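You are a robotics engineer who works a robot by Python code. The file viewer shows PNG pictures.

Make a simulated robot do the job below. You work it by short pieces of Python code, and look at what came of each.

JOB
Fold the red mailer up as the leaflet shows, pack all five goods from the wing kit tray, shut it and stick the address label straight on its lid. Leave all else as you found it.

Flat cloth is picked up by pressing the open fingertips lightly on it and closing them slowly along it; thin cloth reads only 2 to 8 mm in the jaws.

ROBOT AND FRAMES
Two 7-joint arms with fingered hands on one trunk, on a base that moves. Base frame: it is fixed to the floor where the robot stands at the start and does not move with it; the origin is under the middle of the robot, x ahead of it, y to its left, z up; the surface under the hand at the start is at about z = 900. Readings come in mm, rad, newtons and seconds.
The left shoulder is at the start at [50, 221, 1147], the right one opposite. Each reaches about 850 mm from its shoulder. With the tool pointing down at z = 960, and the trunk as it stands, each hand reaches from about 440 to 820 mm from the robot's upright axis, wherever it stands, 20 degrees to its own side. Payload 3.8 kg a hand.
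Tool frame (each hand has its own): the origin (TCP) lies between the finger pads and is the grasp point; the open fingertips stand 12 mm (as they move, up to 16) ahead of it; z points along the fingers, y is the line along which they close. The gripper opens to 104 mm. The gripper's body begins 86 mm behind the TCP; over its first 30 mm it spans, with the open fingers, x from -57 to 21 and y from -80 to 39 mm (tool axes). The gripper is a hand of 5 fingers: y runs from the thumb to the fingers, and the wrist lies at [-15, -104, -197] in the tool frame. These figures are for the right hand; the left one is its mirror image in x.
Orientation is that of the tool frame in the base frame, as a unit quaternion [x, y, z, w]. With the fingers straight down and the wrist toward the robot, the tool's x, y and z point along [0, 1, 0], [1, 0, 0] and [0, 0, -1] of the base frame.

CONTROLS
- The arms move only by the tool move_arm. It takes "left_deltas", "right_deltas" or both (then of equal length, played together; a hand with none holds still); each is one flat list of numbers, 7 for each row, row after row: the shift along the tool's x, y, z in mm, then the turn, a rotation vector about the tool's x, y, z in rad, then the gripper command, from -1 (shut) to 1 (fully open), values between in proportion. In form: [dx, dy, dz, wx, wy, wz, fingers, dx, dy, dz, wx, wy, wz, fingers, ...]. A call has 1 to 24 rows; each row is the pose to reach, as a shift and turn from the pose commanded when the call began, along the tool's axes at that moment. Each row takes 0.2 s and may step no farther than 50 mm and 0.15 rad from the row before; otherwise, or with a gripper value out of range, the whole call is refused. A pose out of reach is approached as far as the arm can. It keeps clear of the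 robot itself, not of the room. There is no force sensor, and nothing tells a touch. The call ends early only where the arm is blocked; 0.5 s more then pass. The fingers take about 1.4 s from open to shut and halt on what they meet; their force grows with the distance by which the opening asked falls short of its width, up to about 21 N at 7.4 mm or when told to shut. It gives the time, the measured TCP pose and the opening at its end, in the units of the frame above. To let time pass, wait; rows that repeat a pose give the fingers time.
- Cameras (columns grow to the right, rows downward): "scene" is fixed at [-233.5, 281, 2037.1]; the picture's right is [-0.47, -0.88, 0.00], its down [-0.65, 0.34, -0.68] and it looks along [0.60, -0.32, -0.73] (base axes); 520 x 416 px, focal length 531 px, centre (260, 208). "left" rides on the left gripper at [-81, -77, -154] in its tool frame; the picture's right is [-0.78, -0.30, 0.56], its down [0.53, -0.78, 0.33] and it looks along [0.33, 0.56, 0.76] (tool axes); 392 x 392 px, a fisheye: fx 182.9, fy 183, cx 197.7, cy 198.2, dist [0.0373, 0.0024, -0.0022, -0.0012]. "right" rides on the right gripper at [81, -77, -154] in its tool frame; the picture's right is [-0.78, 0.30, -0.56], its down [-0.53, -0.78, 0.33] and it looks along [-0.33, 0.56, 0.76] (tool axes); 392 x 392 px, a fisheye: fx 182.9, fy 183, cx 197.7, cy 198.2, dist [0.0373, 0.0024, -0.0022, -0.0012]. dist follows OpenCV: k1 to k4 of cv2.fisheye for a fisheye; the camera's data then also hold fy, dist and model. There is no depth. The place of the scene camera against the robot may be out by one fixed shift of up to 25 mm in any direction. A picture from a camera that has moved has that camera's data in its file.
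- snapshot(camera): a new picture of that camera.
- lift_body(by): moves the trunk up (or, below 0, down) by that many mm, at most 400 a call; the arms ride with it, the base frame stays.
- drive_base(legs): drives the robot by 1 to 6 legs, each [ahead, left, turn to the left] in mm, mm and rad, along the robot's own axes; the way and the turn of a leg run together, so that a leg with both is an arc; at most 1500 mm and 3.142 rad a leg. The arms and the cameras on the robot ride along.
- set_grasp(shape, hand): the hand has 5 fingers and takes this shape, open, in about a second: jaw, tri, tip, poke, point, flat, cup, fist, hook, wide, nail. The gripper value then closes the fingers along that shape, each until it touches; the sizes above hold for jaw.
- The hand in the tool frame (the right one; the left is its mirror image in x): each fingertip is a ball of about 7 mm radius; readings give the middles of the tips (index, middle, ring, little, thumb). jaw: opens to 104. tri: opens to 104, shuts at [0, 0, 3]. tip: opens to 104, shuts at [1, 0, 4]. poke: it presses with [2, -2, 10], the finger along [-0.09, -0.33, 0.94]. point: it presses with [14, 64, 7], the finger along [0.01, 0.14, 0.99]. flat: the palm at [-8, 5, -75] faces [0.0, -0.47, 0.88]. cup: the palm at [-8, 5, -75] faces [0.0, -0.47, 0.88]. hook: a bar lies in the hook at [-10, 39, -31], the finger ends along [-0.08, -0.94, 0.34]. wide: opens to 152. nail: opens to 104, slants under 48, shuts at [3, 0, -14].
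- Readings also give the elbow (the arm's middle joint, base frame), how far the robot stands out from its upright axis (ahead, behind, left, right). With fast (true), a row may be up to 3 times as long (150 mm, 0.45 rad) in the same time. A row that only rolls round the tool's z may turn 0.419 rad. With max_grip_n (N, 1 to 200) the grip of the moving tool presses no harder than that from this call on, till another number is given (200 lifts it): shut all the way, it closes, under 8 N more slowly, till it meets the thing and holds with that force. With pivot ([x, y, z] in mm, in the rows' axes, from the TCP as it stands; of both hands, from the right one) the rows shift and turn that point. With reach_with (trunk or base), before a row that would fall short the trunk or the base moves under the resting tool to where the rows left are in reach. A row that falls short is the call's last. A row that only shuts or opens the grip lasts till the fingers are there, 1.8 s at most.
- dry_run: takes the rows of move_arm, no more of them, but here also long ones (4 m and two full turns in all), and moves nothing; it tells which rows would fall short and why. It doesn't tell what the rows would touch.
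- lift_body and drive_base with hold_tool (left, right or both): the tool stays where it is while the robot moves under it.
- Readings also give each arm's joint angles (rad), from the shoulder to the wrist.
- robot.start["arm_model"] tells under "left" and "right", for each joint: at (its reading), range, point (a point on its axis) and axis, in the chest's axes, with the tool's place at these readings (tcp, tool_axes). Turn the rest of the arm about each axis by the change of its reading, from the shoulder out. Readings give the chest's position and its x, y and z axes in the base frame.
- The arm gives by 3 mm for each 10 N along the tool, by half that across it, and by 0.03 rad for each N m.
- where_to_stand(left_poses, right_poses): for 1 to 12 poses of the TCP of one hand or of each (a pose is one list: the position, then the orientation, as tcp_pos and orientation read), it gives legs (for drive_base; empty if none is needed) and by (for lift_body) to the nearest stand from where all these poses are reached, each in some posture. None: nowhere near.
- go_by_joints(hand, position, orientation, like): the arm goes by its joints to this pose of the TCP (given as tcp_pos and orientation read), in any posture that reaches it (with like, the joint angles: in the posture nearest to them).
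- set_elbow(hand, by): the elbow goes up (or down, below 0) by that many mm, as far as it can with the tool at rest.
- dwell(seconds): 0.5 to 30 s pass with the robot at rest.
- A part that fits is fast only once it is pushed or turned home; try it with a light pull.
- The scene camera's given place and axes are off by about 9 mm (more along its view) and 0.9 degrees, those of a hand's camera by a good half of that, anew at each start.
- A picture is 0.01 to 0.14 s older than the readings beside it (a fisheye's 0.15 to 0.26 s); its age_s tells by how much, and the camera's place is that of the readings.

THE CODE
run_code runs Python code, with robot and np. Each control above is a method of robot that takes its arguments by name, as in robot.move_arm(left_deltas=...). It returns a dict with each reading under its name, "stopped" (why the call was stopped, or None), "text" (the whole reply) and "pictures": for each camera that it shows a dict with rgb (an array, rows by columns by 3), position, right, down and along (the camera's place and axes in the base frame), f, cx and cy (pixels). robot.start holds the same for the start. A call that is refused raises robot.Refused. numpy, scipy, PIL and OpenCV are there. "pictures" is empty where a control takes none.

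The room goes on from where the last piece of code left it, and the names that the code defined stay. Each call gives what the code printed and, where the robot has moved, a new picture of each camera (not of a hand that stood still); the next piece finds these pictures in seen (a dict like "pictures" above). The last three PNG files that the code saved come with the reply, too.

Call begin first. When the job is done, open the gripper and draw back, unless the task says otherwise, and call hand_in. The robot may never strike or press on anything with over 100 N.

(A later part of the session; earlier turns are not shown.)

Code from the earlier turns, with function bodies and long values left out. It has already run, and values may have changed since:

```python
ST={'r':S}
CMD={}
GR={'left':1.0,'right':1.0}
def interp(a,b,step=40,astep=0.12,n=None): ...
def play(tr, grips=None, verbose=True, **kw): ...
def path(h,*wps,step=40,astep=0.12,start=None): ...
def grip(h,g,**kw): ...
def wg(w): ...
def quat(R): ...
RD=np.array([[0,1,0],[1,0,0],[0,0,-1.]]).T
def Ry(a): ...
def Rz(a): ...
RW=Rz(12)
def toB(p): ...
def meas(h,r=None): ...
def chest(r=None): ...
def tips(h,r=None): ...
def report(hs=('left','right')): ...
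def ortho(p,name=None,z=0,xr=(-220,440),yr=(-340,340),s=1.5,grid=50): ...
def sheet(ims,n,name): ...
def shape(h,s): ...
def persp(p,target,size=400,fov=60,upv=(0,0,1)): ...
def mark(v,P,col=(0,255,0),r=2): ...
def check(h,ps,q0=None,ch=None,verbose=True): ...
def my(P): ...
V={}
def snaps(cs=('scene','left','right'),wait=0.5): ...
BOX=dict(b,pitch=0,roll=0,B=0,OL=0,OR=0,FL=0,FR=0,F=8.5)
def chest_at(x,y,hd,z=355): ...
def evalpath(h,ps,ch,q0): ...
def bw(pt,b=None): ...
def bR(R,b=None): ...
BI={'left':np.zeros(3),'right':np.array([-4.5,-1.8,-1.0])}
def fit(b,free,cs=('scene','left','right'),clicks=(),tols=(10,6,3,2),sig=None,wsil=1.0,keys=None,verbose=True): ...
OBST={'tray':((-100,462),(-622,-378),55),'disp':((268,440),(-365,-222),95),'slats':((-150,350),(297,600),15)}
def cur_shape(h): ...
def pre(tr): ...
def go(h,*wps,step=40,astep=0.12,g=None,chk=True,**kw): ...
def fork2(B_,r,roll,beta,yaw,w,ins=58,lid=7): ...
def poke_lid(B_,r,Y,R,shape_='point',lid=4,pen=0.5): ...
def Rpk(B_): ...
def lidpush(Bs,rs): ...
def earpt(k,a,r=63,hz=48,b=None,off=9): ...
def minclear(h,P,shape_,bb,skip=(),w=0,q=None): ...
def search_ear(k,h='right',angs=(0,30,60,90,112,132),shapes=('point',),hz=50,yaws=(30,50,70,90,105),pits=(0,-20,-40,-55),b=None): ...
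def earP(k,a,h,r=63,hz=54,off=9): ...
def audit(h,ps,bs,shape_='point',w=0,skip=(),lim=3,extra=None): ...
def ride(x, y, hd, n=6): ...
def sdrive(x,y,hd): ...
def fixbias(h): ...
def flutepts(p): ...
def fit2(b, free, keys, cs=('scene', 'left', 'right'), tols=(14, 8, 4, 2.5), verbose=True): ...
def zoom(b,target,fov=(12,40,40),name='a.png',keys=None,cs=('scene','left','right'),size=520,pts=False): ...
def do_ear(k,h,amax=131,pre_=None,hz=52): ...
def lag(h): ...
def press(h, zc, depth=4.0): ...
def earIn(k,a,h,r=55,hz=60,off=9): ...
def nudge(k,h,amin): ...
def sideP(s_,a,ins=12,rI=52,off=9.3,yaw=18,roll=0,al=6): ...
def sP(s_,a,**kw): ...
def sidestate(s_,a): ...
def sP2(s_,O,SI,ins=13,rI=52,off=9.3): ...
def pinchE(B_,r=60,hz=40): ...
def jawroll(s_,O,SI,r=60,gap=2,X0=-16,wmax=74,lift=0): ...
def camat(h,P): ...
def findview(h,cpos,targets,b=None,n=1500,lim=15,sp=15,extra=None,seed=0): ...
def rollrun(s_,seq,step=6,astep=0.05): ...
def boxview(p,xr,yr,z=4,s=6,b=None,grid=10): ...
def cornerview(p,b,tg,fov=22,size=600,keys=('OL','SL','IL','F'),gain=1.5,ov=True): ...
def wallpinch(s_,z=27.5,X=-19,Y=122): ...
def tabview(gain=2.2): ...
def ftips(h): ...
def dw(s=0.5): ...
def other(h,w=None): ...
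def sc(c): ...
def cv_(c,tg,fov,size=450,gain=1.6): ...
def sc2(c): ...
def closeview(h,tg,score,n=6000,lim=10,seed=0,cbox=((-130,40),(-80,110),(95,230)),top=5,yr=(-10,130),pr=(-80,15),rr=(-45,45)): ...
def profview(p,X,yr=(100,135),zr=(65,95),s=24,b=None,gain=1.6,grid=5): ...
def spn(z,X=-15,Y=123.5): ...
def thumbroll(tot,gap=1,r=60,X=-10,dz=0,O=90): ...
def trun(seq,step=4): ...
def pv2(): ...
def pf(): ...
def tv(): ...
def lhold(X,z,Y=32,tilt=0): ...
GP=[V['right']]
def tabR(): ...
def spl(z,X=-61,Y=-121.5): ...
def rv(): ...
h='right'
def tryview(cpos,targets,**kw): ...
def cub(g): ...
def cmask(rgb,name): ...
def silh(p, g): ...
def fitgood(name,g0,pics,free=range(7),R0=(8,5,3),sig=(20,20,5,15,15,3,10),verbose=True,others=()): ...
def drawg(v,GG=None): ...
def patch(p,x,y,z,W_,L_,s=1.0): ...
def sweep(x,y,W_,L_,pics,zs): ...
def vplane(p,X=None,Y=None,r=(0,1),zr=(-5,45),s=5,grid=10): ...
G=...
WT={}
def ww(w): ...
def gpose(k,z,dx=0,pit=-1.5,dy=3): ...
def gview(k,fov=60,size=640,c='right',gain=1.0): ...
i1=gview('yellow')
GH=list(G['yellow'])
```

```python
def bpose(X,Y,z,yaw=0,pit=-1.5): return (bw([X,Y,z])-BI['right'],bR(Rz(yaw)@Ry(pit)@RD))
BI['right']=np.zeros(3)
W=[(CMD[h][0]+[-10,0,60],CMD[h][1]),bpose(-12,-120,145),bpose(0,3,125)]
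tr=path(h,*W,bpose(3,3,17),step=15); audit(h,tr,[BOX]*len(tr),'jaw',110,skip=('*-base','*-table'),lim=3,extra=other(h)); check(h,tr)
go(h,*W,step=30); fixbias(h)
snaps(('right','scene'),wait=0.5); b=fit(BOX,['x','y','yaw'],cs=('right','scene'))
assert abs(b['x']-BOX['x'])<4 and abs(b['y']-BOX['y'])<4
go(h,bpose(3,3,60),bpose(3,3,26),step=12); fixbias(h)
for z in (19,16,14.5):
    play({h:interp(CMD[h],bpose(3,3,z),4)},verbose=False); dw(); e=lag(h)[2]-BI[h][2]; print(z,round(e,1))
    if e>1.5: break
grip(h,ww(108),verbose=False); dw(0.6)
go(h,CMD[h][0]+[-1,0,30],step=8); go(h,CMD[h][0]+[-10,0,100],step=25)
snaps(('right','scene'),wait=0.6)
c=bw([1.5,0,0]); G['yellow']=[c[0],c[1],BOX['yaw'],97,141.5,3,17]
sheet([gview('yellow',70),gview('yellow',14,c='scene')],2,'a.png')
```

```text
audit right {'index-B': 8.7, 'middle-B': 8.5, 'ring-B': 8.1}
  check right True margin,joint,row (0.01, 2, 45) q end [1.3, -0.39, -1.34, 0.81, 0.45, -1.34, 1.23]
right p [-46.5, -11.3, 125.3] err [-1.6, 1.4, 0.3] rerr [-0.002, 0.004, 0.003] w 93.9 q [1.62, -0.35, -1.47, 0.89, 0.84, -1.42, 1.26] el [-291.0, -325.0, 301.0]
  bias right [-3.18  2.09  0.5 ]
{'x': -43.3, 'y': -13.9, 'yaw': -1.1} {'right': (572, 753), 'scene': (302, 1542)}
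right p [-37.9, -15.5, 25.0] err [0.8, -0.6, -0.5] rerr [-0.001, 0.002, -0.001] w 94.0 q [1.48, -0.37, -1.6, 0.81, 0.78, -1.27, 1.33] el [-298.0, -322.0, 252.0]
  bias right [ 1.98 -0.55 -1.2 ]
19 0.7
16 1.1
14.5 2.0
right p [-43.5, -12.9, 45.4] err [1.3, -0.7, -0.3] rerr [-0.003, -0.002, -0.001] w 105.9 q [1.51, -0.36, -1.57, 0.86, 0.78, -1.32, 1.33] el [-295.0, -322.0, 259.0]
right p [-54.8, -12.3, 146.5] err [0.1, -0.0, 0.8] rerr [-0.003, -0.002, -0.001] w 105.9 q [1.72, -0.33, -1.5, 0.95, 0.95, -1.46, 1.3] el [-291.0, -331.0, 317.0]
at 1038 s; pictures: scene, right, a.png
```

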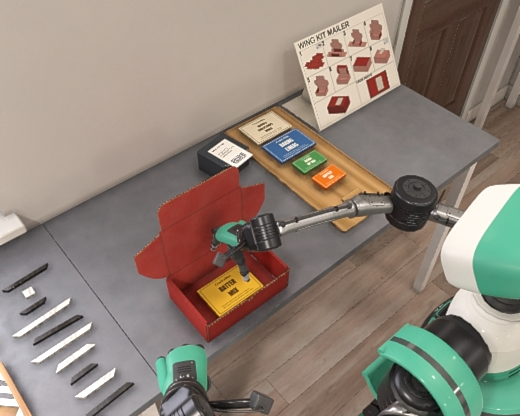

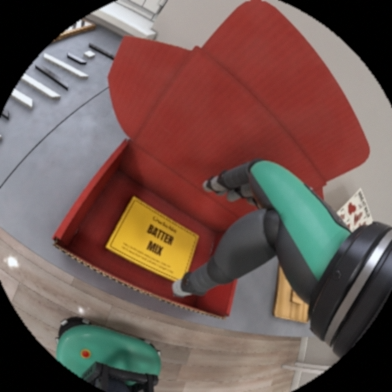

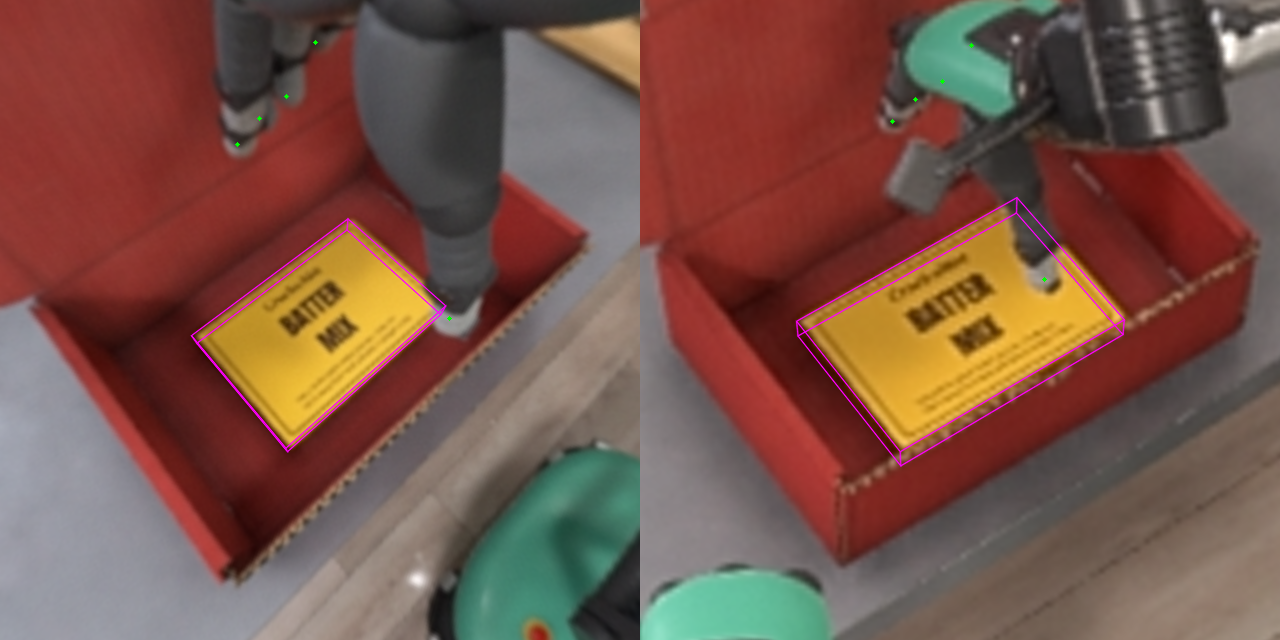

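```python
BOX.update(x=-44.1,y=-15.0,yaw=-0.8)
def topick(k,w,wide=False,dx=0,zh=42):
    BI['right']=np.zeros(3); P=gpose(k,55,dx=dx)
    W=[(np.array([-60,-260,165.]),RD),(P[0]+[-10,0,70],P[1])] if CMD[h][0][1]>-300 else [(P[0]+[-10,0,70],P[1])]
    tr=path(h,*W,P,step=15); audit(h,tr,[BOX]*len(tr),'jaw',max(w,(GR[h]+1)*52),lim=4,extra=other(h))
    go(h,*W,step=35)
    want='wide' if wide else 'jaw'
    if ST['r']['right_shape']!=want: shape(h,want); dw(1.0)
    go(h,P,step=20,g=ww(w) if wide else wg(w)); fixbias(h)
    go(h,gpose(k,zh,dx=dx),step=8); snaps(('right','scene'),wait=0.6); print(np.round(tips(h),1).tolist())
    sheet([gview(k),gview(k,10,c='scene')],2,'a.png')
topick('orange',73)
```

```text
audit right {}
right p [63.6, -492.7, 128.0] err [-2.3, 0.3, 3.0] rerr [-0.001, -0.002, -0.004] w 105.9 q [1.57, 0.84, -1.4, 1.38, 1.15, -1.09, 0.57] el [-342.0, -651.0, 289.0]
right p [75.9, -493.1, 57.2] err [0.0, -0.1, 2.2] rerr [-0.002, -0.001, -0.001] w 73.2 q [1.49, 0.8, -1.46, 1.3, 1.1, -0.94, 0.59] el [-334.0, -642.0, 265.0]
  bias right [ 0.25 -0.02  1.82]
right p [76.8, -492.2, 39.3] err [1.2, 0.7, -0.9] rerr [-0.003, 0.001, -0.004] w 73.2 q [1.46, 0.79, -1.46, 1.29, 1.09, -0.92, 0.59] el [-338.0, -641.0, 261.0]
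[[119.9, -485.2, 37.3], [120.8, -501.3, 36.9], [122.0, -517.3, 41.2], [124.0, -533.2, 54.4], [32.7, -493.3, 35.4]]
at 1047 s; pictures: scene, right, a.png
```

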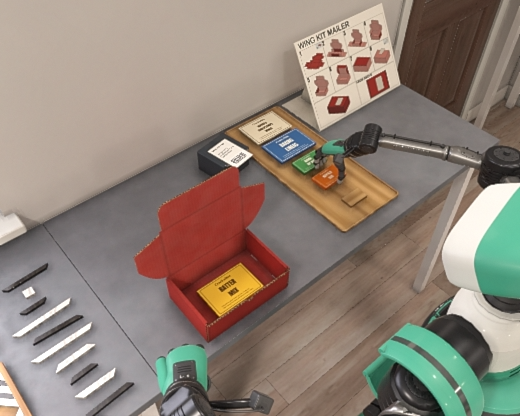

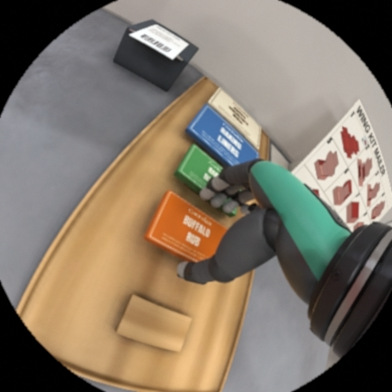

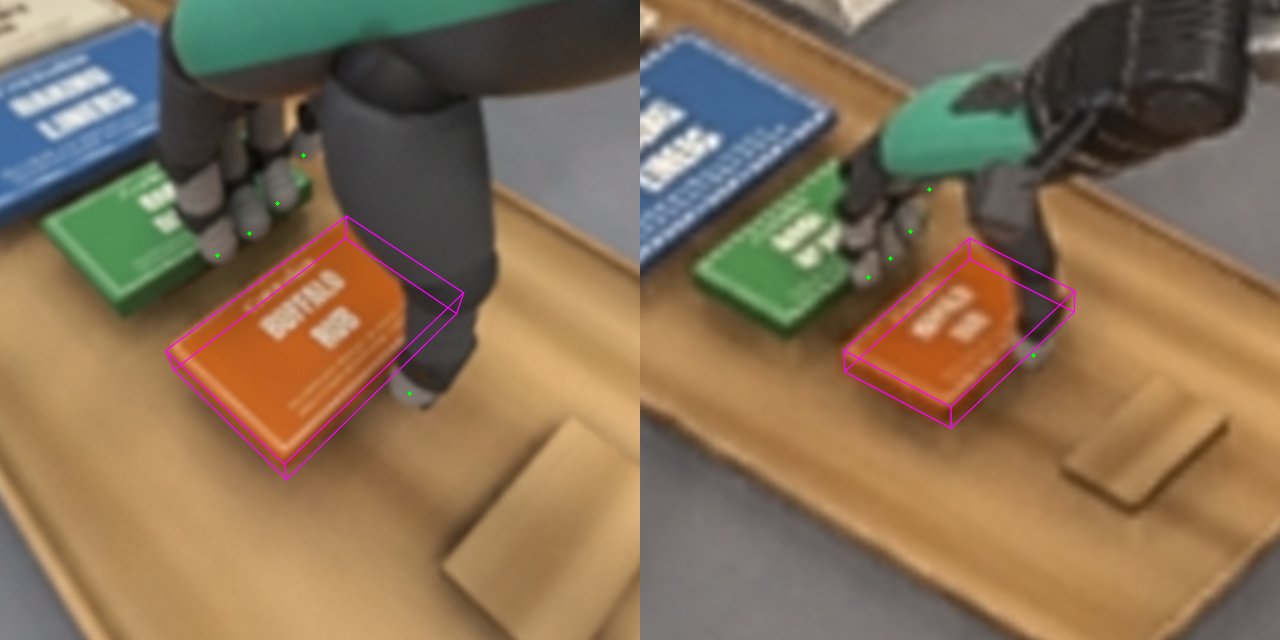

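```python
def grasp(k,z,wide=False,n=15,dx=0,pit=-1.5):
    f=ww if wide else wg; BI['right']=0.5*BI['right']+0.5*lag(h)
    play({h:interp(CMD[h],gpose(k,z,dx=dx,pit=pit),4)},verbose=False); dw()
    BI['right']=lag(h).copy(); play({h:[gpose(k,z,dx=dx,pit=pit)]},verbose=False)
    grip(h,f(G[k][3]+3),verbose=False,max_grip_n=n); dw()
    grip(h,f(G[k][3]-18),verbose=False); dw(0.8); zt=meas(h)[0][2]; print('w',ST['r']['right_width'],'tcp z %.1f'%zt,np.round(tips(h),1).tolist())
    go(h,CMD[h][0]+[0,0,16],step=5); go(h,CMD[h][0]+[0,0,40],step=15); dw()
    w=ST['r']['right_width']; assert abs(w-G[k][3])<6,w
    return zt-G[k][5]
def place(k,X,Y,zb,off,yaw=0,wide=False,wopen=None,dy=3):
    f=ww if wide else wg; BI['right']=np.zeros(3); d=Rz(yaw)@[0,dy,0]; P=lambda z:bpose(X+d[0],Y+d[1],z,yaw)
    W=[(CMD[h][0]+[-10,0,70],CMD[h][1]),bpose(-25,-150,160,yaw*0.7),P(130)] if CMD[h][0][1]<-300 else [P(130)]
    tr=path(h,*W,P(zb+off),step=15); audit(h,tr,[BOX]*len(tr),'jaw',wopen,lim=3,extra=other(h)); check(h,tr)
    go(h,*W,step=30); fixbias(h)
    go(h,P(zb+off+30),P(zb+off+10),step=12); fixbias(h); assert abs(ST['r']['right_width']-G[k][3])<6
    for z in (4,1.5,0,-1.5):
        play({h:interp(CMD[h],P(zb+off+z),4)},verbose=False); dw(); e=lag(h)[2]-BI[h][2]; print(z,round(e,1))
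        if e>1.8 and z<3: break
    grip(h,f(wopen),verbose=False); dw(0.6)
    go(h,CMD[h][0]+[0,0,30],step=8); go(h,CMD[h][0]+[-10,0,90],step=25)
    snaps(('right','scene'),wait=0.6)
    c=bw([X,Y,0]); t=G[k][6]-G[k][5]; G[k]=[c[0],c[1],BOX['yaw']+yaw,G[k][3],G[k][4],zb,zb+t]
    sheet([gview(k,70),gview(k,14,c='scene')],2,'a.png')
off=grasp('orange',28.5); print(off)
place('orange',2,41,17,off,yaw=90,wopen=72)
```

```text
w 52.9 tcp z 29.8 [[110.5, -487.3, 26.7], [111.1, -504.2, 26.0], [109.7, -521.5, 31.1], [108.1, -536.2, 42.5], [40.8, -495.4, 26.3]]
right p [75.5, -492.4, 46.1] err [0.5, -0.2, -0.3] rerr [-0.003, -0.002, -0.002] w 52.7 q [1.46, 0.79, -1.45, 1.3, 1.08, -0.93, 0.59] el [-335.0, -642.0, 261.0]
right p [77.6, -493.0, 84.7] err [2.6, -0.8, -1.7] rerr [-0.003, -0.002, -0.002] w 52.7 q [1.53, 0.8, -1.45, 1.32, 1.13, -0.99, 0.57] el [-334.0, -645.0, 276.0]
Traceback (most recent call last):
  File "code177", line 25, in <module>
    off=grasp('orange',28.5); print(off)
  File "code177", line 9, in grasp
    w=ST['r']['right_width']; assert abs(w-G[k][3])<6,w
                                     ^^^^^^^^^^^^^^^^
AssertionError: 52.7
at 1056 s; pictures: scene, right
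```

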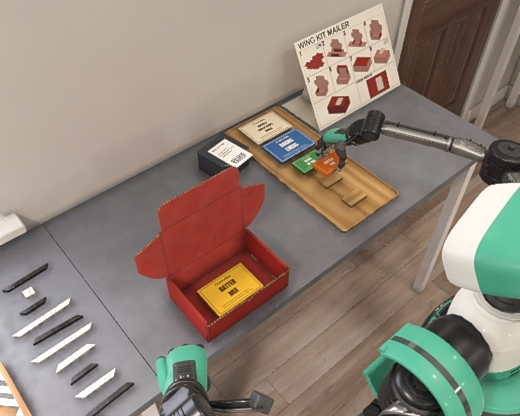

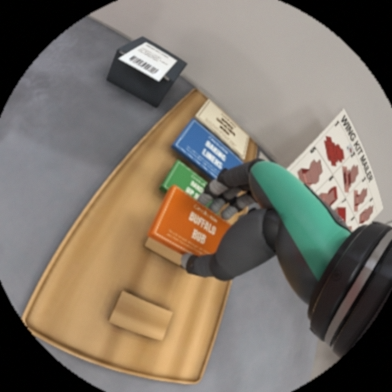

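```python
snaps(('right','scene'),wait=0.5)
g0=list(G['orange']); dz=meas(h)[0][2]-29.8; G['orange'][5]+=dz; G['orange'][6]+=dz; G['orange'][0]+=2
sheet([gview('orange',45),gview('orange',7,c='scene')],2,'a.png'); print(ST['r']['right_width'])
```

```text
52.7
at 1057 s; pictures: scene, a.png
```

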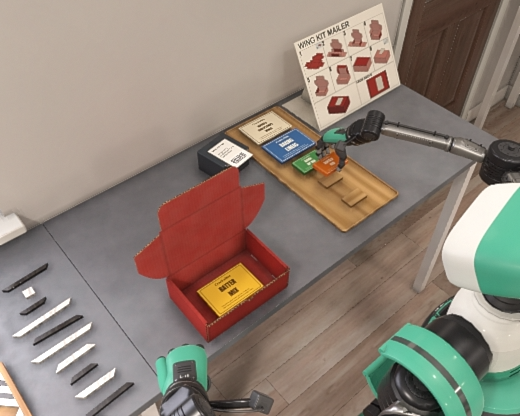

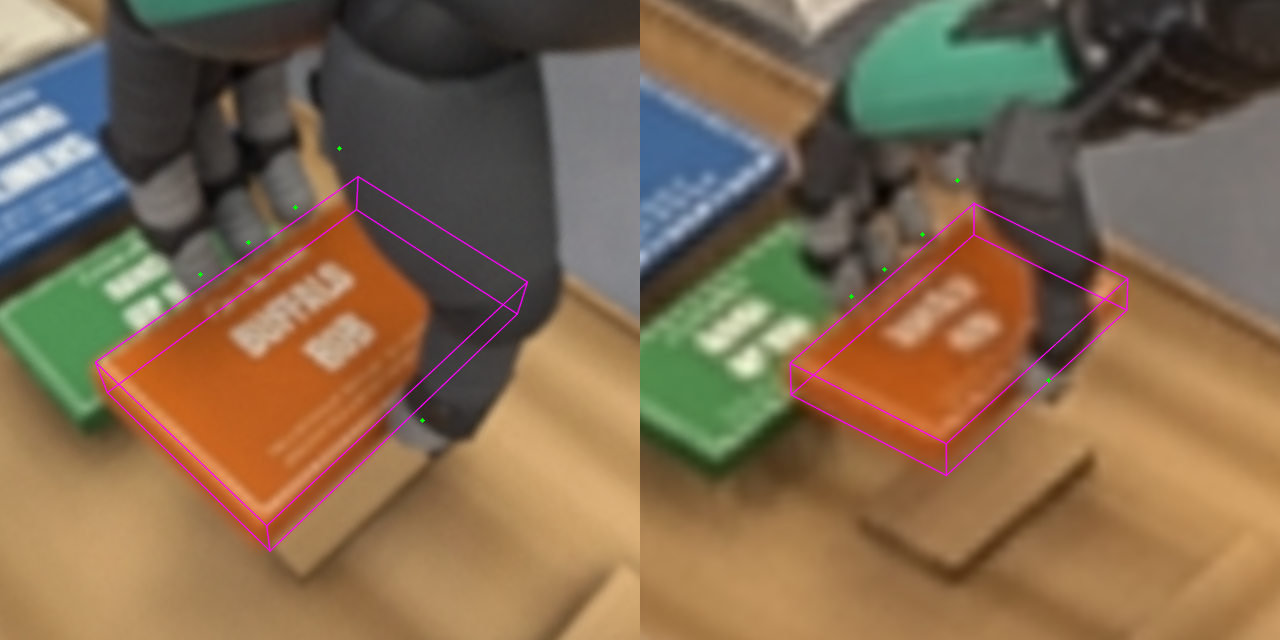

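```python
G['orange'][3]=56.5
place('orange',2,41,17,13.8,yaw=90,wopen=70)
```

```text
audit right {}
  IK fail right row 40 of 49 e 6 0.01 [1.7, -0.4, -1.57, 0.37, 2.09, -1.11, -0.85]
  check right False margin,joint,row (0.0, 2, 40) q end [1.7, -0.4, -1.57, 0.37, 2.09, -1.11, -0.85]
Traceback (most recent call last):
  File "code177", line 15, in place
    go(h,*W,step=30); fixbias(h)
    ~~^^^^^^^^^^^^^^
  File "code52", line 22, in go
    if chk: (pre(tr) if len(tr[h])>1 else guard(h,tr[h]))
             ~~~^^^^
  File "code52", line 19, in pre
    _pre(tr)
    ~~~~^^^^
  File "code23", line 19, in pre
    if 'every row is in reach' not in t: raise Unreach(t[:600])
                                         ^^^^^^^^^^^^^^^^^^^^^^
Unreach: right hand would fall short: row 22 (row 22: joint 2 at its end (1 is at the shoulder); short by 23.0 mm and 0.052 rad; no clear posture reaches the last pose from here; it does with the base 100.0 mm ahead and 0.0 to the left; it does with the tool turned by [0.436, -0.297, -0.017] rad about the base axes; with reach_with the robot looks for a place from which the rows are in reach)
right fingertips at the last pose, as now bent (base frame): [[448.0, 62.0, 1026.0], [465.0, 65.0, 1027.0], [481.0, 66.0, 1030.0], [496.0, 67.0, 1042.0], [468.0, -6.0, 1026.0]]
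at 1057 s; pictures: scene
```

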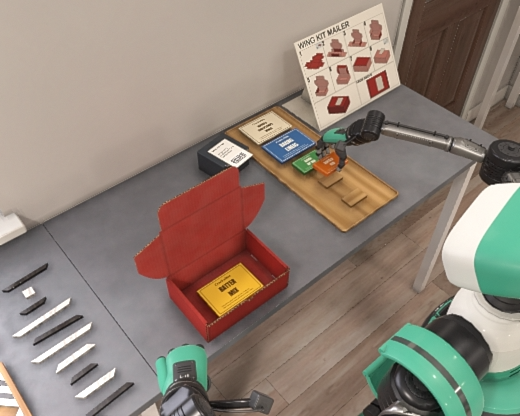

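```python
go(h,CMD[h][0]+[-40,0,50],step=20)
sdrive(-510,-180,0)
place('orange',2,41,17,13.8,yaw=90,wopen=70)
```

```text
right p [33.6, -491.6, 136.8] err [-1.4, 0.6, 0.4] rerr [-0.004, -0.005, -0.002] w 52.6 q [1.59, 0.93, -1.4, 1.55, 1.14, -1.13, 0.64] el [-360.0, -671.0, 295.0]
base [-508.8 -179.5   -0.6]
  audit right {}
  check right True margin,joint,row (0.39, 2, 46) q end [1.4, -0.01, -1.44, 1.15, 1.59, -0.97, -0.52]
right p [-44.3, 26.3, 127.3] err [0.2, 0.3, -2.7] rerr [-0.005, 0.008, 0.001] w 52.6 q [1.54, -0.02, -1.34, 1.17, 1.65, -1.12, -0.44] el [-187.0, -368.0, 274.0]
  bias right [-0.66  0.47 -3.2 ]
right p [-44.9, 25.4, 43.7] err [-1.1, -0.2, -0.3] rerr [-0.002, 0.004, 0.001] w 52.8 q [1.42, -0.01, -1.42, 1.16, 1.6, -1.0, -0.5] el [-194.0, -369.0, 235.0]
  bias right [-1.33  0.01 -0.1 ]
4 0.1
1.5 1.1
0 0.5
-1.5 1.9
right p [-43.4, 24.1, 58.1] err [-0.2, -1.9, -1.3] rerr [-0.002, -0.0, -0.001] w 70.5 q [1.45, -0.0, -1.42, 1.17, 1.62, -1.02, -0.49] el [-189.0, -373.0, 243.0]
right p [-56.1, 24.2, 149.3] err [-2.9, -1.8, -0.1] rerr [-0.002, -0.0, -0.001] w 70.5 q [1.58, 0.0, -1.34, 1.23, 1.67, -1.13, -0.39] el [-188.0, -376.0, 286.0]
at 1079 s; pictures: scene, right, left, a.png
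```

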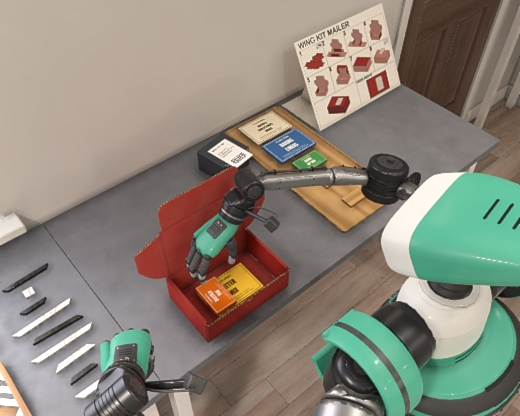

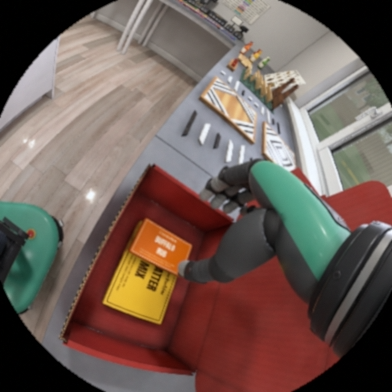

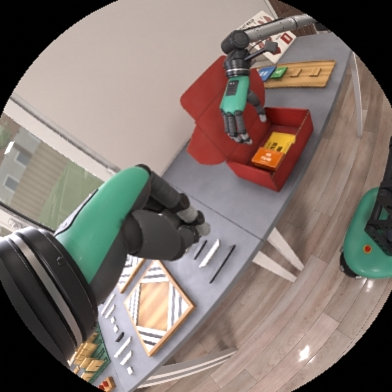

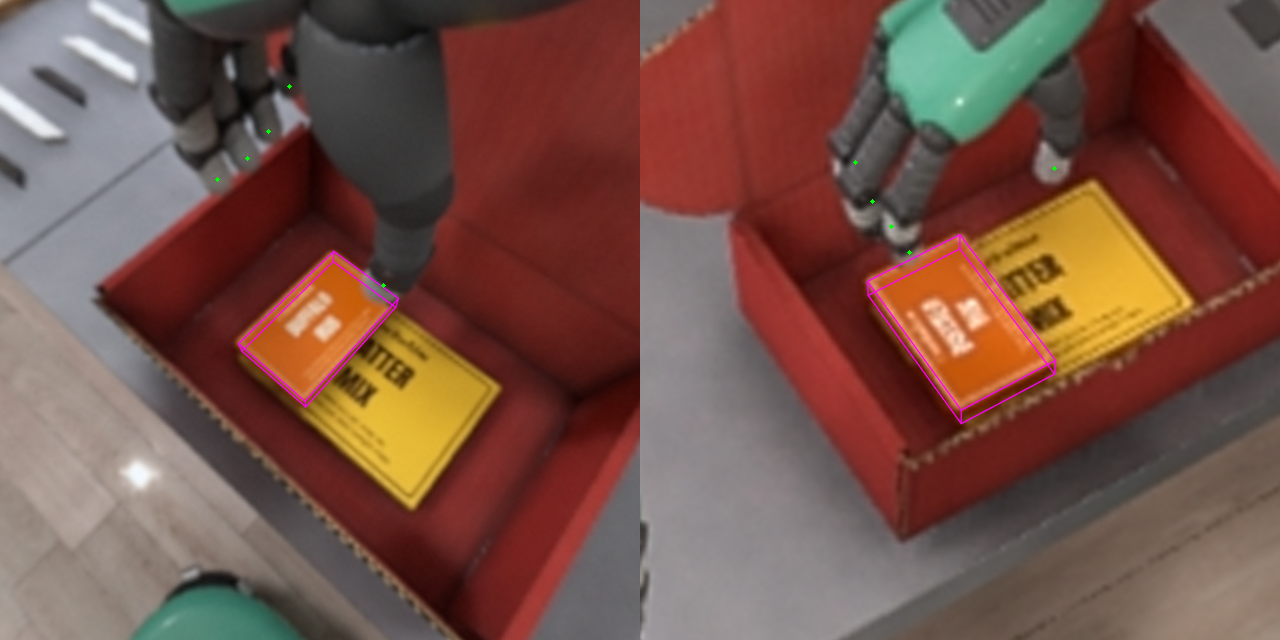

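```python
topick('green',71,dx=-1)
```

```text
audit right {}
right p [150.6, -497.8, 122.9] err [-0.5, -3.4, -2.1] rerr [0.007, 0.008, 0.005] w 70.5 q [1.64, 0.88, -1.47, 1.28, 1.26, -1.04, 0.46] el [-273.0, -610.0, 296.0]
right p [162.0, -496.9, 53.9] err [1.0, -2.5, -1.1] rerr [-0.002, 0.004, 0.003] w 70.9 q [1.52, 0.84, -1.5, 1.21, 1.2, -0.89, 0.48] el [-261.0, -599.0, 273.0]
  bias right [ 0.55 -1.78 -0.56]
right p [161.1, -492.9, 41.7] err [0.6, -0.3, -0.9] rerr [-0.003, 0.001, 0.003] w 70.9 q [1.5, 0.83, -1.5, 1.2, 1.18, -0.87, 0.5] el [-263.0, -595.0, 269.0]
[[203.7, -487.4, 39.0], [203.9, -504.5, 39.0], [204.1, -520.0, 42.2], [203.9, -535.0, 56.0], [118.4, -493.0, 37.7]]
at 1087 s; pictures: scene, right, a.png
```

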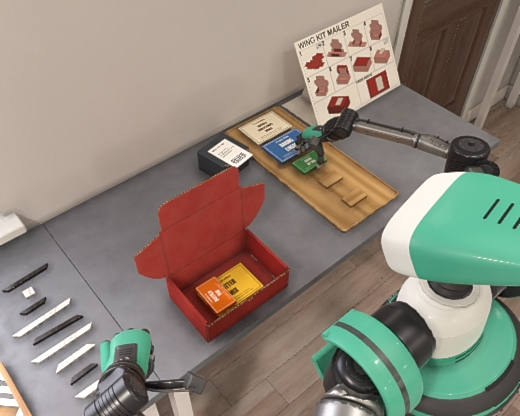

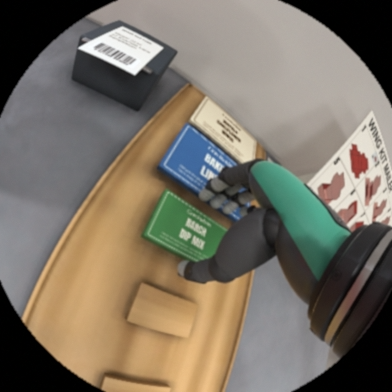

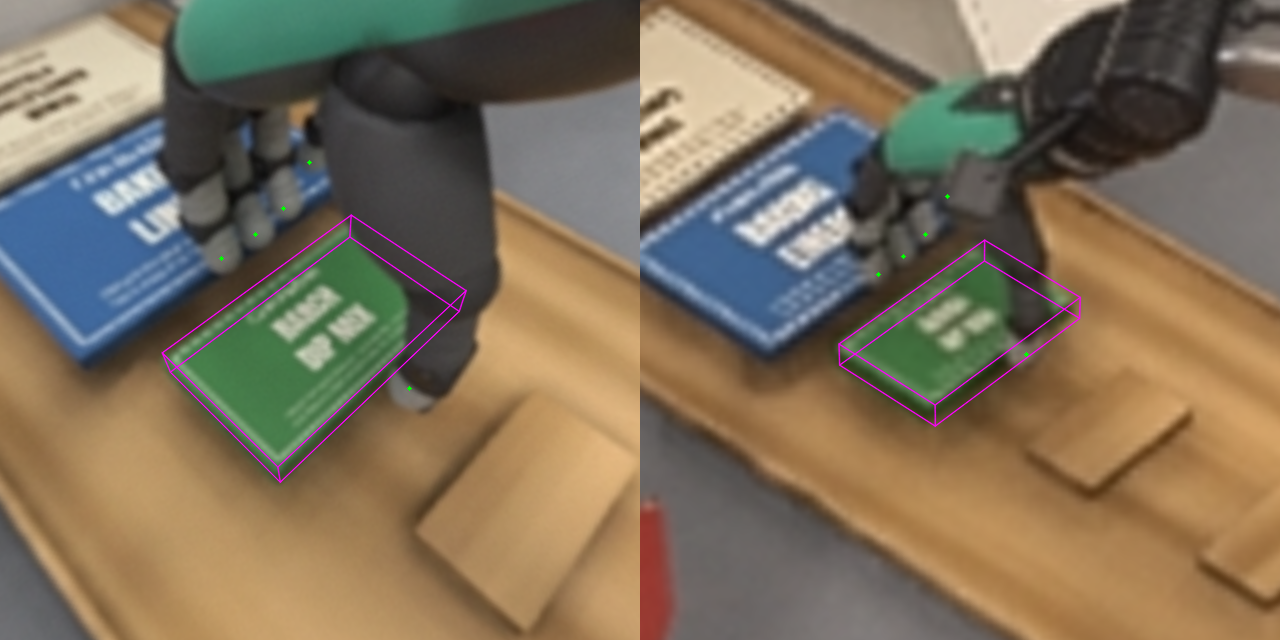

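```python
G['green'][3]=58
off=grasp('green',27.5,dx=-1); print(off)
place('green',2,-41,17,off,yaw=90,wopen=67)
```

```text
w 51.1 tcp z 27.5 [[195.1, -490.4, 24.1], [194.1, -507.4, 24.1], [194.5, -524.6, 29.2], [191.1, -538.3, 40.0], [127.7, -494.2, 23.5]]
right p [160.6, -496.0, 42.7] err [-0.1, -0.5, -1.7] rerr [-0.003, 0.001, 0.003] w 51.0 q [1.49, 0.83, -1.49, 1.2, 1.18, -0.88, 0.49] el [-265.0, -599.0, 268.0]
right p [158.3, -496.5, 84.7] err [-2.4, -1.0, 0.3] rerr [-0.003, 0.001, 0.003] w 51.0 q [1.57, 0.86, -1.5, 1.24, 1.23, -0.95, 0.48] el [-269.0, -604.0, 286.0]
Traceback (most recent call last):
  File "code182", line 3, in <module>
    off=grasp('green',27.5,dx=-1); print(off)
  File "code177", line 9, in grasp
    w=ST['r']['right_width']; assert abs(w-G[k][3])<6,w
                                     ^^^^^^^^^^^^^^^^
AssertionError: 50.3
at 1096 s; pictures: scene, right
```

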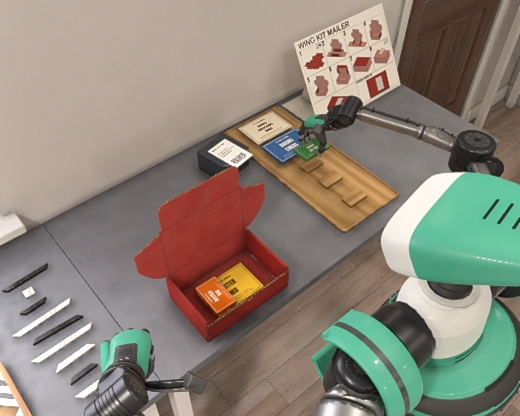

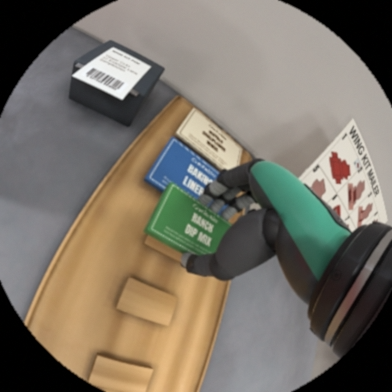

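```python
snaps(('right','scene'),wait=1.0); print(ST['r']['right_width'],ftips(h))
dz=meas(h)[0][2]-27.5; G['green'][5]+=dz; G['green'][6]+=dz; G['green'][0]-=2; G['green'][3]=55
sheet([gview('green',45),gview('green',7,c='scene')],2,'b.png')
assert ST['r']['right_width']>49.5
place('green',2,-41,17,11.5,yaw=90,wopen=66)
```

```text
50.3 f 33.1 th -34.3 d 67.4
  audit right {}
  check right True margin,joint,row (0.55, 4, 30) q end [1.42, 0.27, -1.49, 1.42, 1.66, -0.95, -0.52]
right p [-47.7, -55.7, 131.4] err [-2.1, 0.3, 1.4] rerr [0.004, 0.003, 0.003] w 50.2 q [1.56, 0.27, -1.38, 1.45, 1.74, -1.1, -0.45] el [-193.0, -454.0, 279.0]
  bias right [-1.32  0.46  0.84]
right p [-45.3, -56.2, 34.7] err [-0.9, 0.2, -3.0] rerr [0.004, 0.001, 0.003] w 50.2 q [1.41, 0.27, -1.46, 1.41, 1.66, -0.97, -0.54] el [-196.0, -451.0, 232.0]
  bias right [-0.98  0.   -2.66]
4 1.1
1.5 1.3
0 0.9
-1.5 2.2
right p [-44.4, -56.7, 57.9] err [0.3, -0.8, -1.8] rerr [0.004, -0.001, 0.003] w 66.6 q [1.46, 0.28, -1.46, 1.44, 1.69, -0.99, -0.51] el [-196.0, -455.0, 247.0]
right p [-54.9, -55.9, 148.9] err [-0.2, 0.1, -0.8] rerr [0.004, -0.001, 0.003] w 66.6 q [1.58, 0.28, -1.36, 1.49, 1.74, -1.13, -0.41] el [-190.0, -457.0, 285.0]
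at 1116 s; pictures: scene, right, b.png, a.png
```

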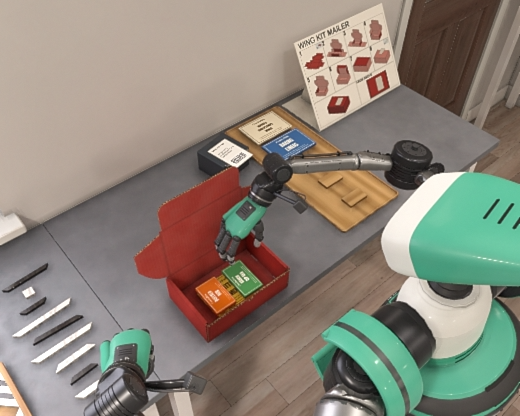

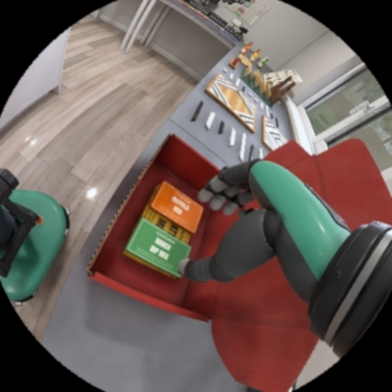

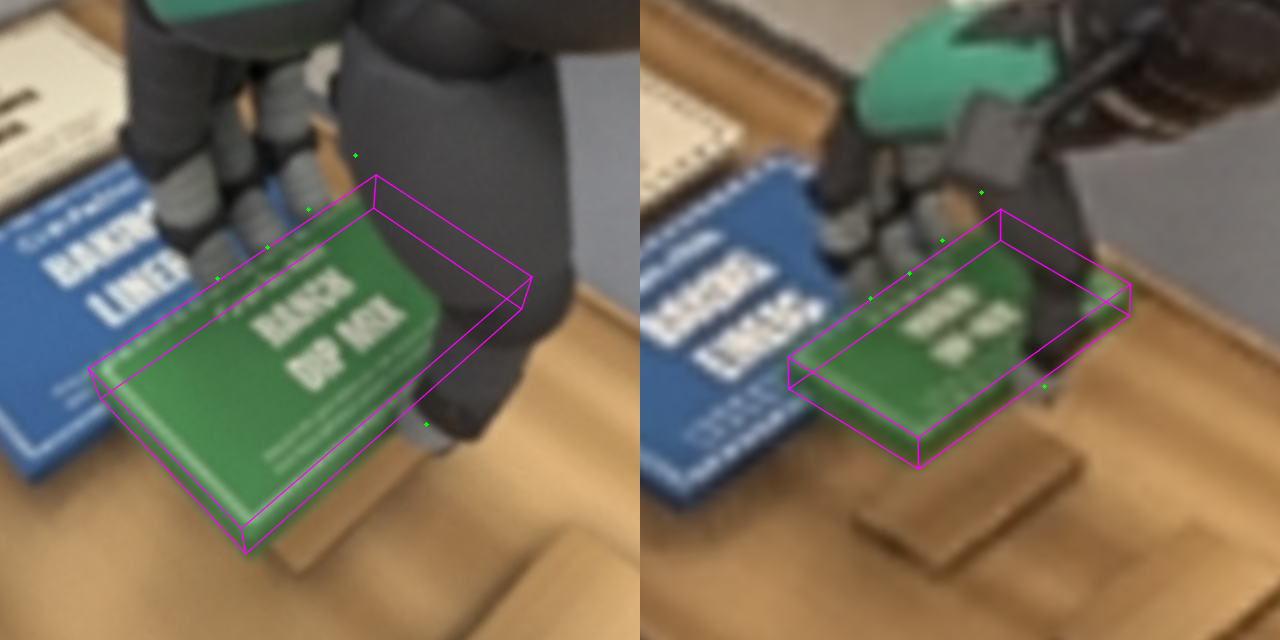

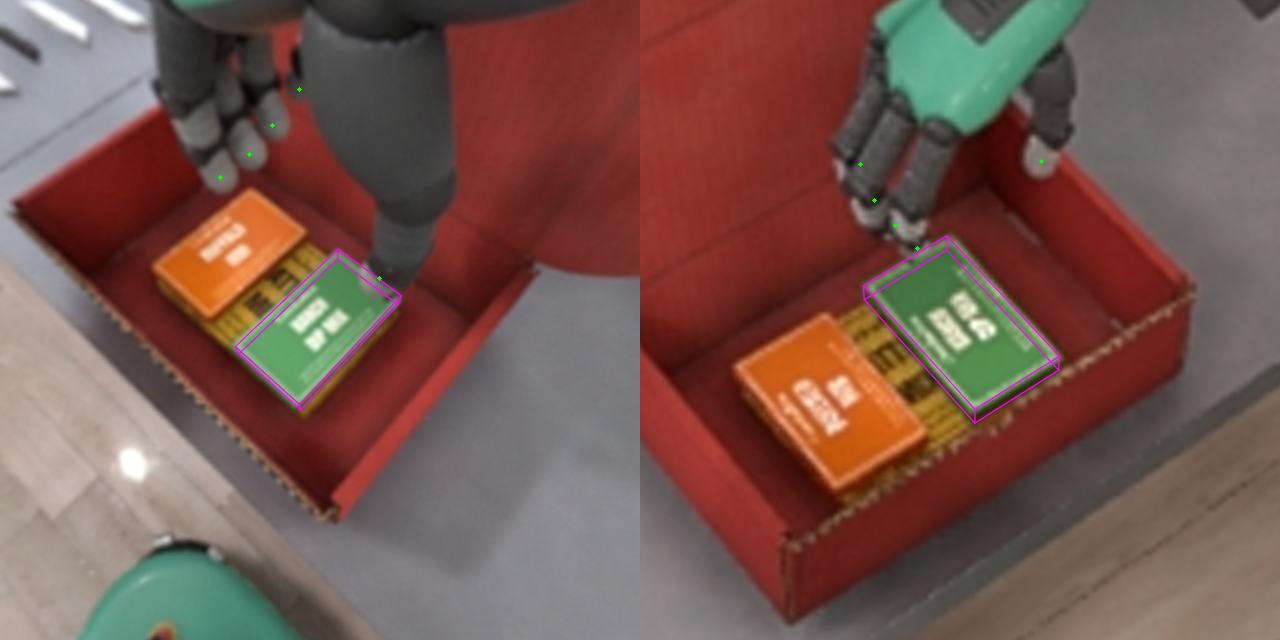

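```python
BI['right']=np.zeros(3); q0=np.array(ST['r']['right_joint angles']); cz=chest()[0][2]; print(chest())
for bxy in ((-510,-180),(-460,-250),(-420,-270),(-400,-290)):
    ch=chest_at(*bxy,0,cz)
    print(bxy,[round(evalpath(h,[(P[0]+[0,0,70],P[1]),P],ch,[1.5,0.6,-1.4,1.0,1.2,-0.9,0.5]),2) for P in (gpose('blue',22),gpose('cream',20),gpose('cream',20,pit=-8),bpose(3,3,45))])
```

```text
(array([-516.88, -177.7 ,  304.6 ]), array([[ 1.  ,  0.01,  0.09],
       [-0.01,  1.  , -0.  ],
       [-0.09, -0.  ,  1.  ]]))
(-510, -180) [np.float64(-0.47), np.float64(-1.99), np.float64(-1.91), 0.32]
(-460, -250) [0.7, np.float64(-1.26), np.float64(-1.11), 0.08]
(-420, -270) [0.93, np.float64(-0.72), np.float64(-0.51), 0.02]
(-400, -290) [0.89, np.float64(-0.45), np.float64(-0.13), np.float64(-0.42)]
at 1116 s; pictures: none, as the robot has not moved
```

```python
for bxy in ((-430,-290,20),(-430,-300,30),(-410,-300,25),(-420,-320,35),(-400,-300,30)):
    ch=chest_at(*bxy,cz)
    print(bxy,[round(float(evalpath(h,[(P[0]+[0,0,70],P[1]),P],ch,[1.5,0.9,-1.4,1.0,1.2,-0.9,0.5])),2) for P in (gpose('blue',22),gpose('cream',20),bpose(3,3,45))])
P=gpose('cream',20); r=robot.where_to_stand(right_poses=[toB(P[0]).tolist()+quat(RW@P[1])]); print(r['text'])
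print(ST['r'].get('stands out'))
```

```text
(-430, -290, 20) [0.91, 0.5, 0.3]
(-430, -300, 30) [0.82, 0.89, 0.37]
(-410, -300, 25) [0.8, 0.93, 0.34]
(-420, -320, 35) [0.71, 0.99, 0.35]
(-400, -300, 30) [0.69, 0.98, 0.36]
legs: [[225.0, -150.0, 0.0]]
by: -100.0
[519.0, 384.0, 618.0, 342.0]
at 1116 s; pictures: scene
```

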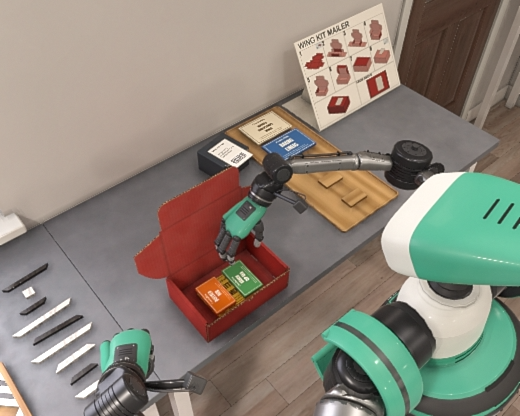

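```python
W=[(np.array([-70,-260,175.]),Rz(45)@RD),(np.array([-50,-540,190.]),Rz(-10)@RD)]
tr=path(h,*W,step=15); audit(h,tr,[BOX]*len(tr),'jaw',70,lim=6,extra=other(h)); go(h,*W,step=35)
sdrive(-440,-295,27); report(['right','left'])
shape(h,'wide'); dw(1.0)
OBST['label']=((230,365),(-342,-238),92)
P=gpose('blue',62,dx=-3); W=[(P[0]+[-20,0,60],P[1]),P]
tr=path(h,*W,step=15); audit(h,tr,[BOX]*len(tr),'jaw',112,lim=6,extra=other(h)); go(h,*W,step=30,g=ww(112)); fixbias(h)
snaps(('right','scene'),wait=0.6); GP.append(V['right'])
sheet([ortho(V['right'],None,z=25,xr=(200,360),yr=(-590,-410),s=4.5,grid=10),ortho(V['right'],None,z=22,xr=(300,460),yr=(-590,-410),s=4.5,grid=10)],2,'a.png')
sheet([gview('blue'),gview('cream')],2,'b.png')
```

```text
audit right {}
right p [-50.0, -539.2, 190.0] err [-0.0, 0.8, -0.0] rerr [-0.001, -0.006, 0.003] w 66.6 q [1.64, 1.52, -1.3, 2.1, 1.25, -1.32, 0.77] el [-439.0, -690.0, 314.0]
base [-444.  -296.5   28. ]
right p [134.1, -394.8, 188.9] err [0.0, 0.0, 0.0] rerr [0.0, 0.0, 0.0] w 66.6 q [1.64, 1.52, -1.3, 2.1, 1.25, -1.32, 0.78] el [-134.0, -714.0, 311.0]
left p [-421.9, 261.3, 300.6] err [0.0, 0.0, 0.0] rerr [0.0, 0.0, 0.0] w 0.1 q [1.78, 2.14, -1.11, 1.92, 2.22, -1.46, -0.59] el [-753.0, 85.0, 300.0]
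  audit right {}
right p [262.6, -499.9, 61.4] err [0.1, 0.1, -0.6] rerr [0.001, -0.004, -0.004] w 109.4 q [1.38, 1.44, -1.4, 1.65, 1.03, -0.98, 0.87] el [-119.0, -698.0, 291.0]
  bias right [ 0.03  0.08 -0.63]
at 1129 s; pictures: scene, right, left, a.png, b.png
```

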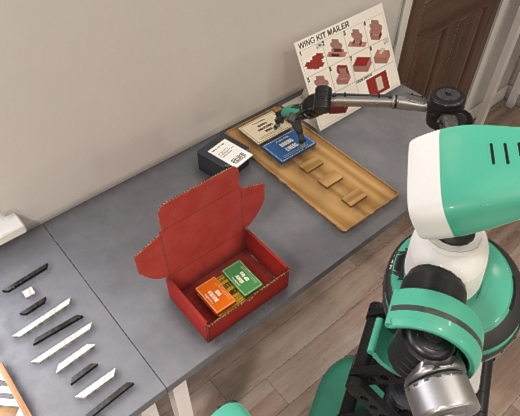

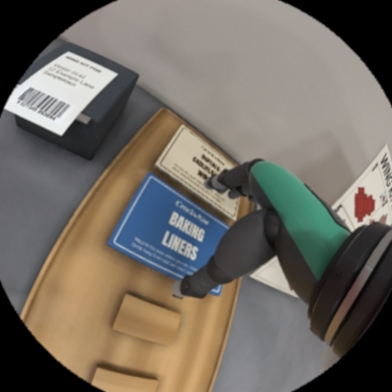

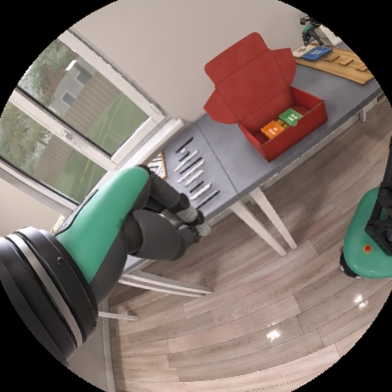

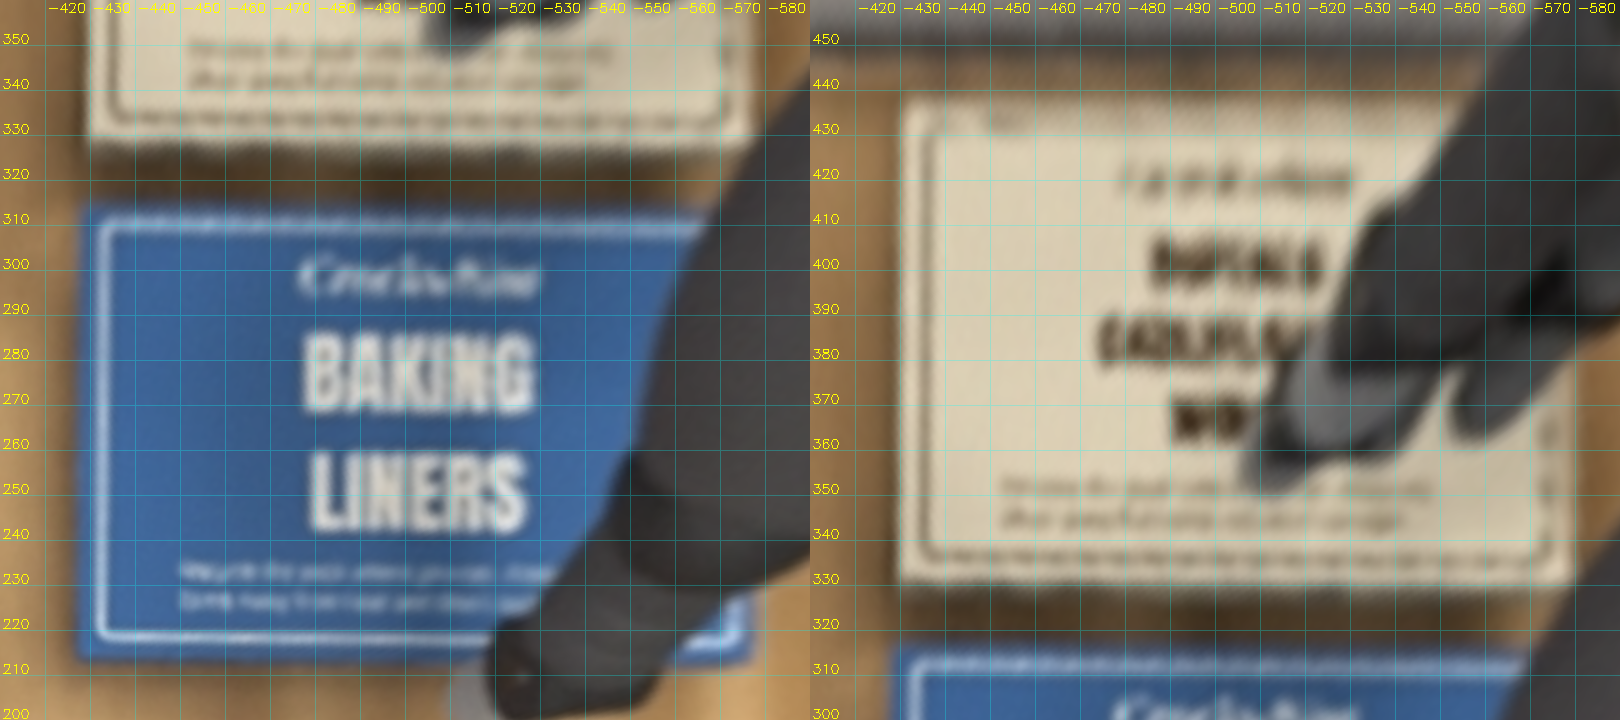

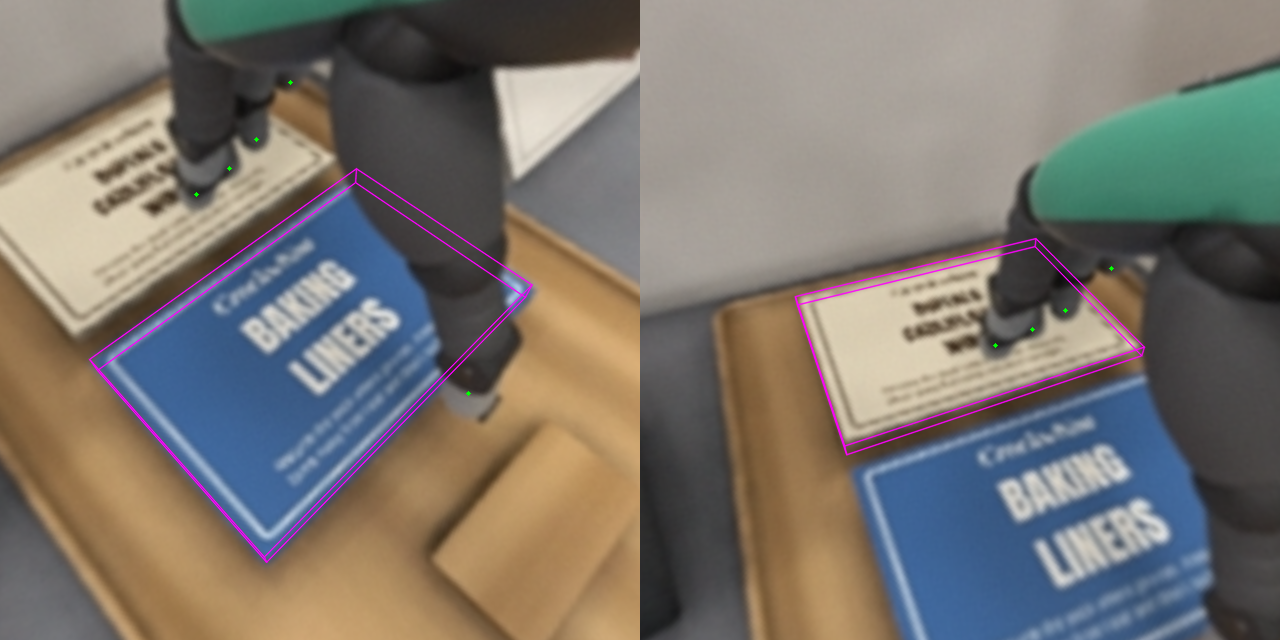

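```python
G['blue'][:5]=[264,-502,-0.3,100,150]; G['cream'][:7]=[383.5,-505,0,107,150,16.5,21.5]
go(h,gpose('blue',36,dx=-3),step=8,g=ww(107)); dw(0.6); t=tips(h); print(np.round(t,1).tolist())
ddx=321.7-t[:3,0].mean(); print(ddx)
P=CMD[h]; play({h:[(P[0]+[ddx,0,0],P[1])]},verbose=False); dw()
for dz in (4,4,3,2):
    play({h:[(CMD[h][0]-[0,0,dz],CMD[h][1])]},verbose=False); dw(); t=tips(h); print(np.round(lag(h),1),np.round(t[[0,1,2,4]][:,[0,2]],1).tolist())
snaps(('right','scene'),wait=0)
sheet([gview('blue',50),gview('blue',10,c='scene')],2,'a.png')
```

```text
right p [263.5, -498.4, 36.6] err [2.5, 0.6, -0.0] rerr [0.003, -0.003, 0.001] w 104.8 q [1.34, 1.43, -1.42, 1.63, 1.0, -0.92, 0.9] el [-120.0, -695.0, 288.0]
[[319.4, -494.0, 33.8], [324.8, -509.5, 35.6], [324.5, -526.4, 38.9], [322.1, -541.0, 58.5], [202.4, -498.0, 33.3]]
-1.1763325643121334
[0.8 1.9 1.2] [[316.6, 31.0], [322.0, 32.8], [321.7, 36.1], [199.7, 30.5]]
[1.6 1.1 1.9] [[321.8, 30.0], [322.8, 29.6], [322.6, 32.9], [200.5, 27.2]]
[0.6 2.3 0.5] [[320.7, 25.6], [321.8, 25.2], [321.5, 28.5], [199.4, 22.9]]
[1.9 1.3 0.3] [[322.0, 23.3], [323.1, 22.9], [322.8, 26.2], [200.8, 20.6]]
at 1138 s; pictures: scene, right, a.png
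```

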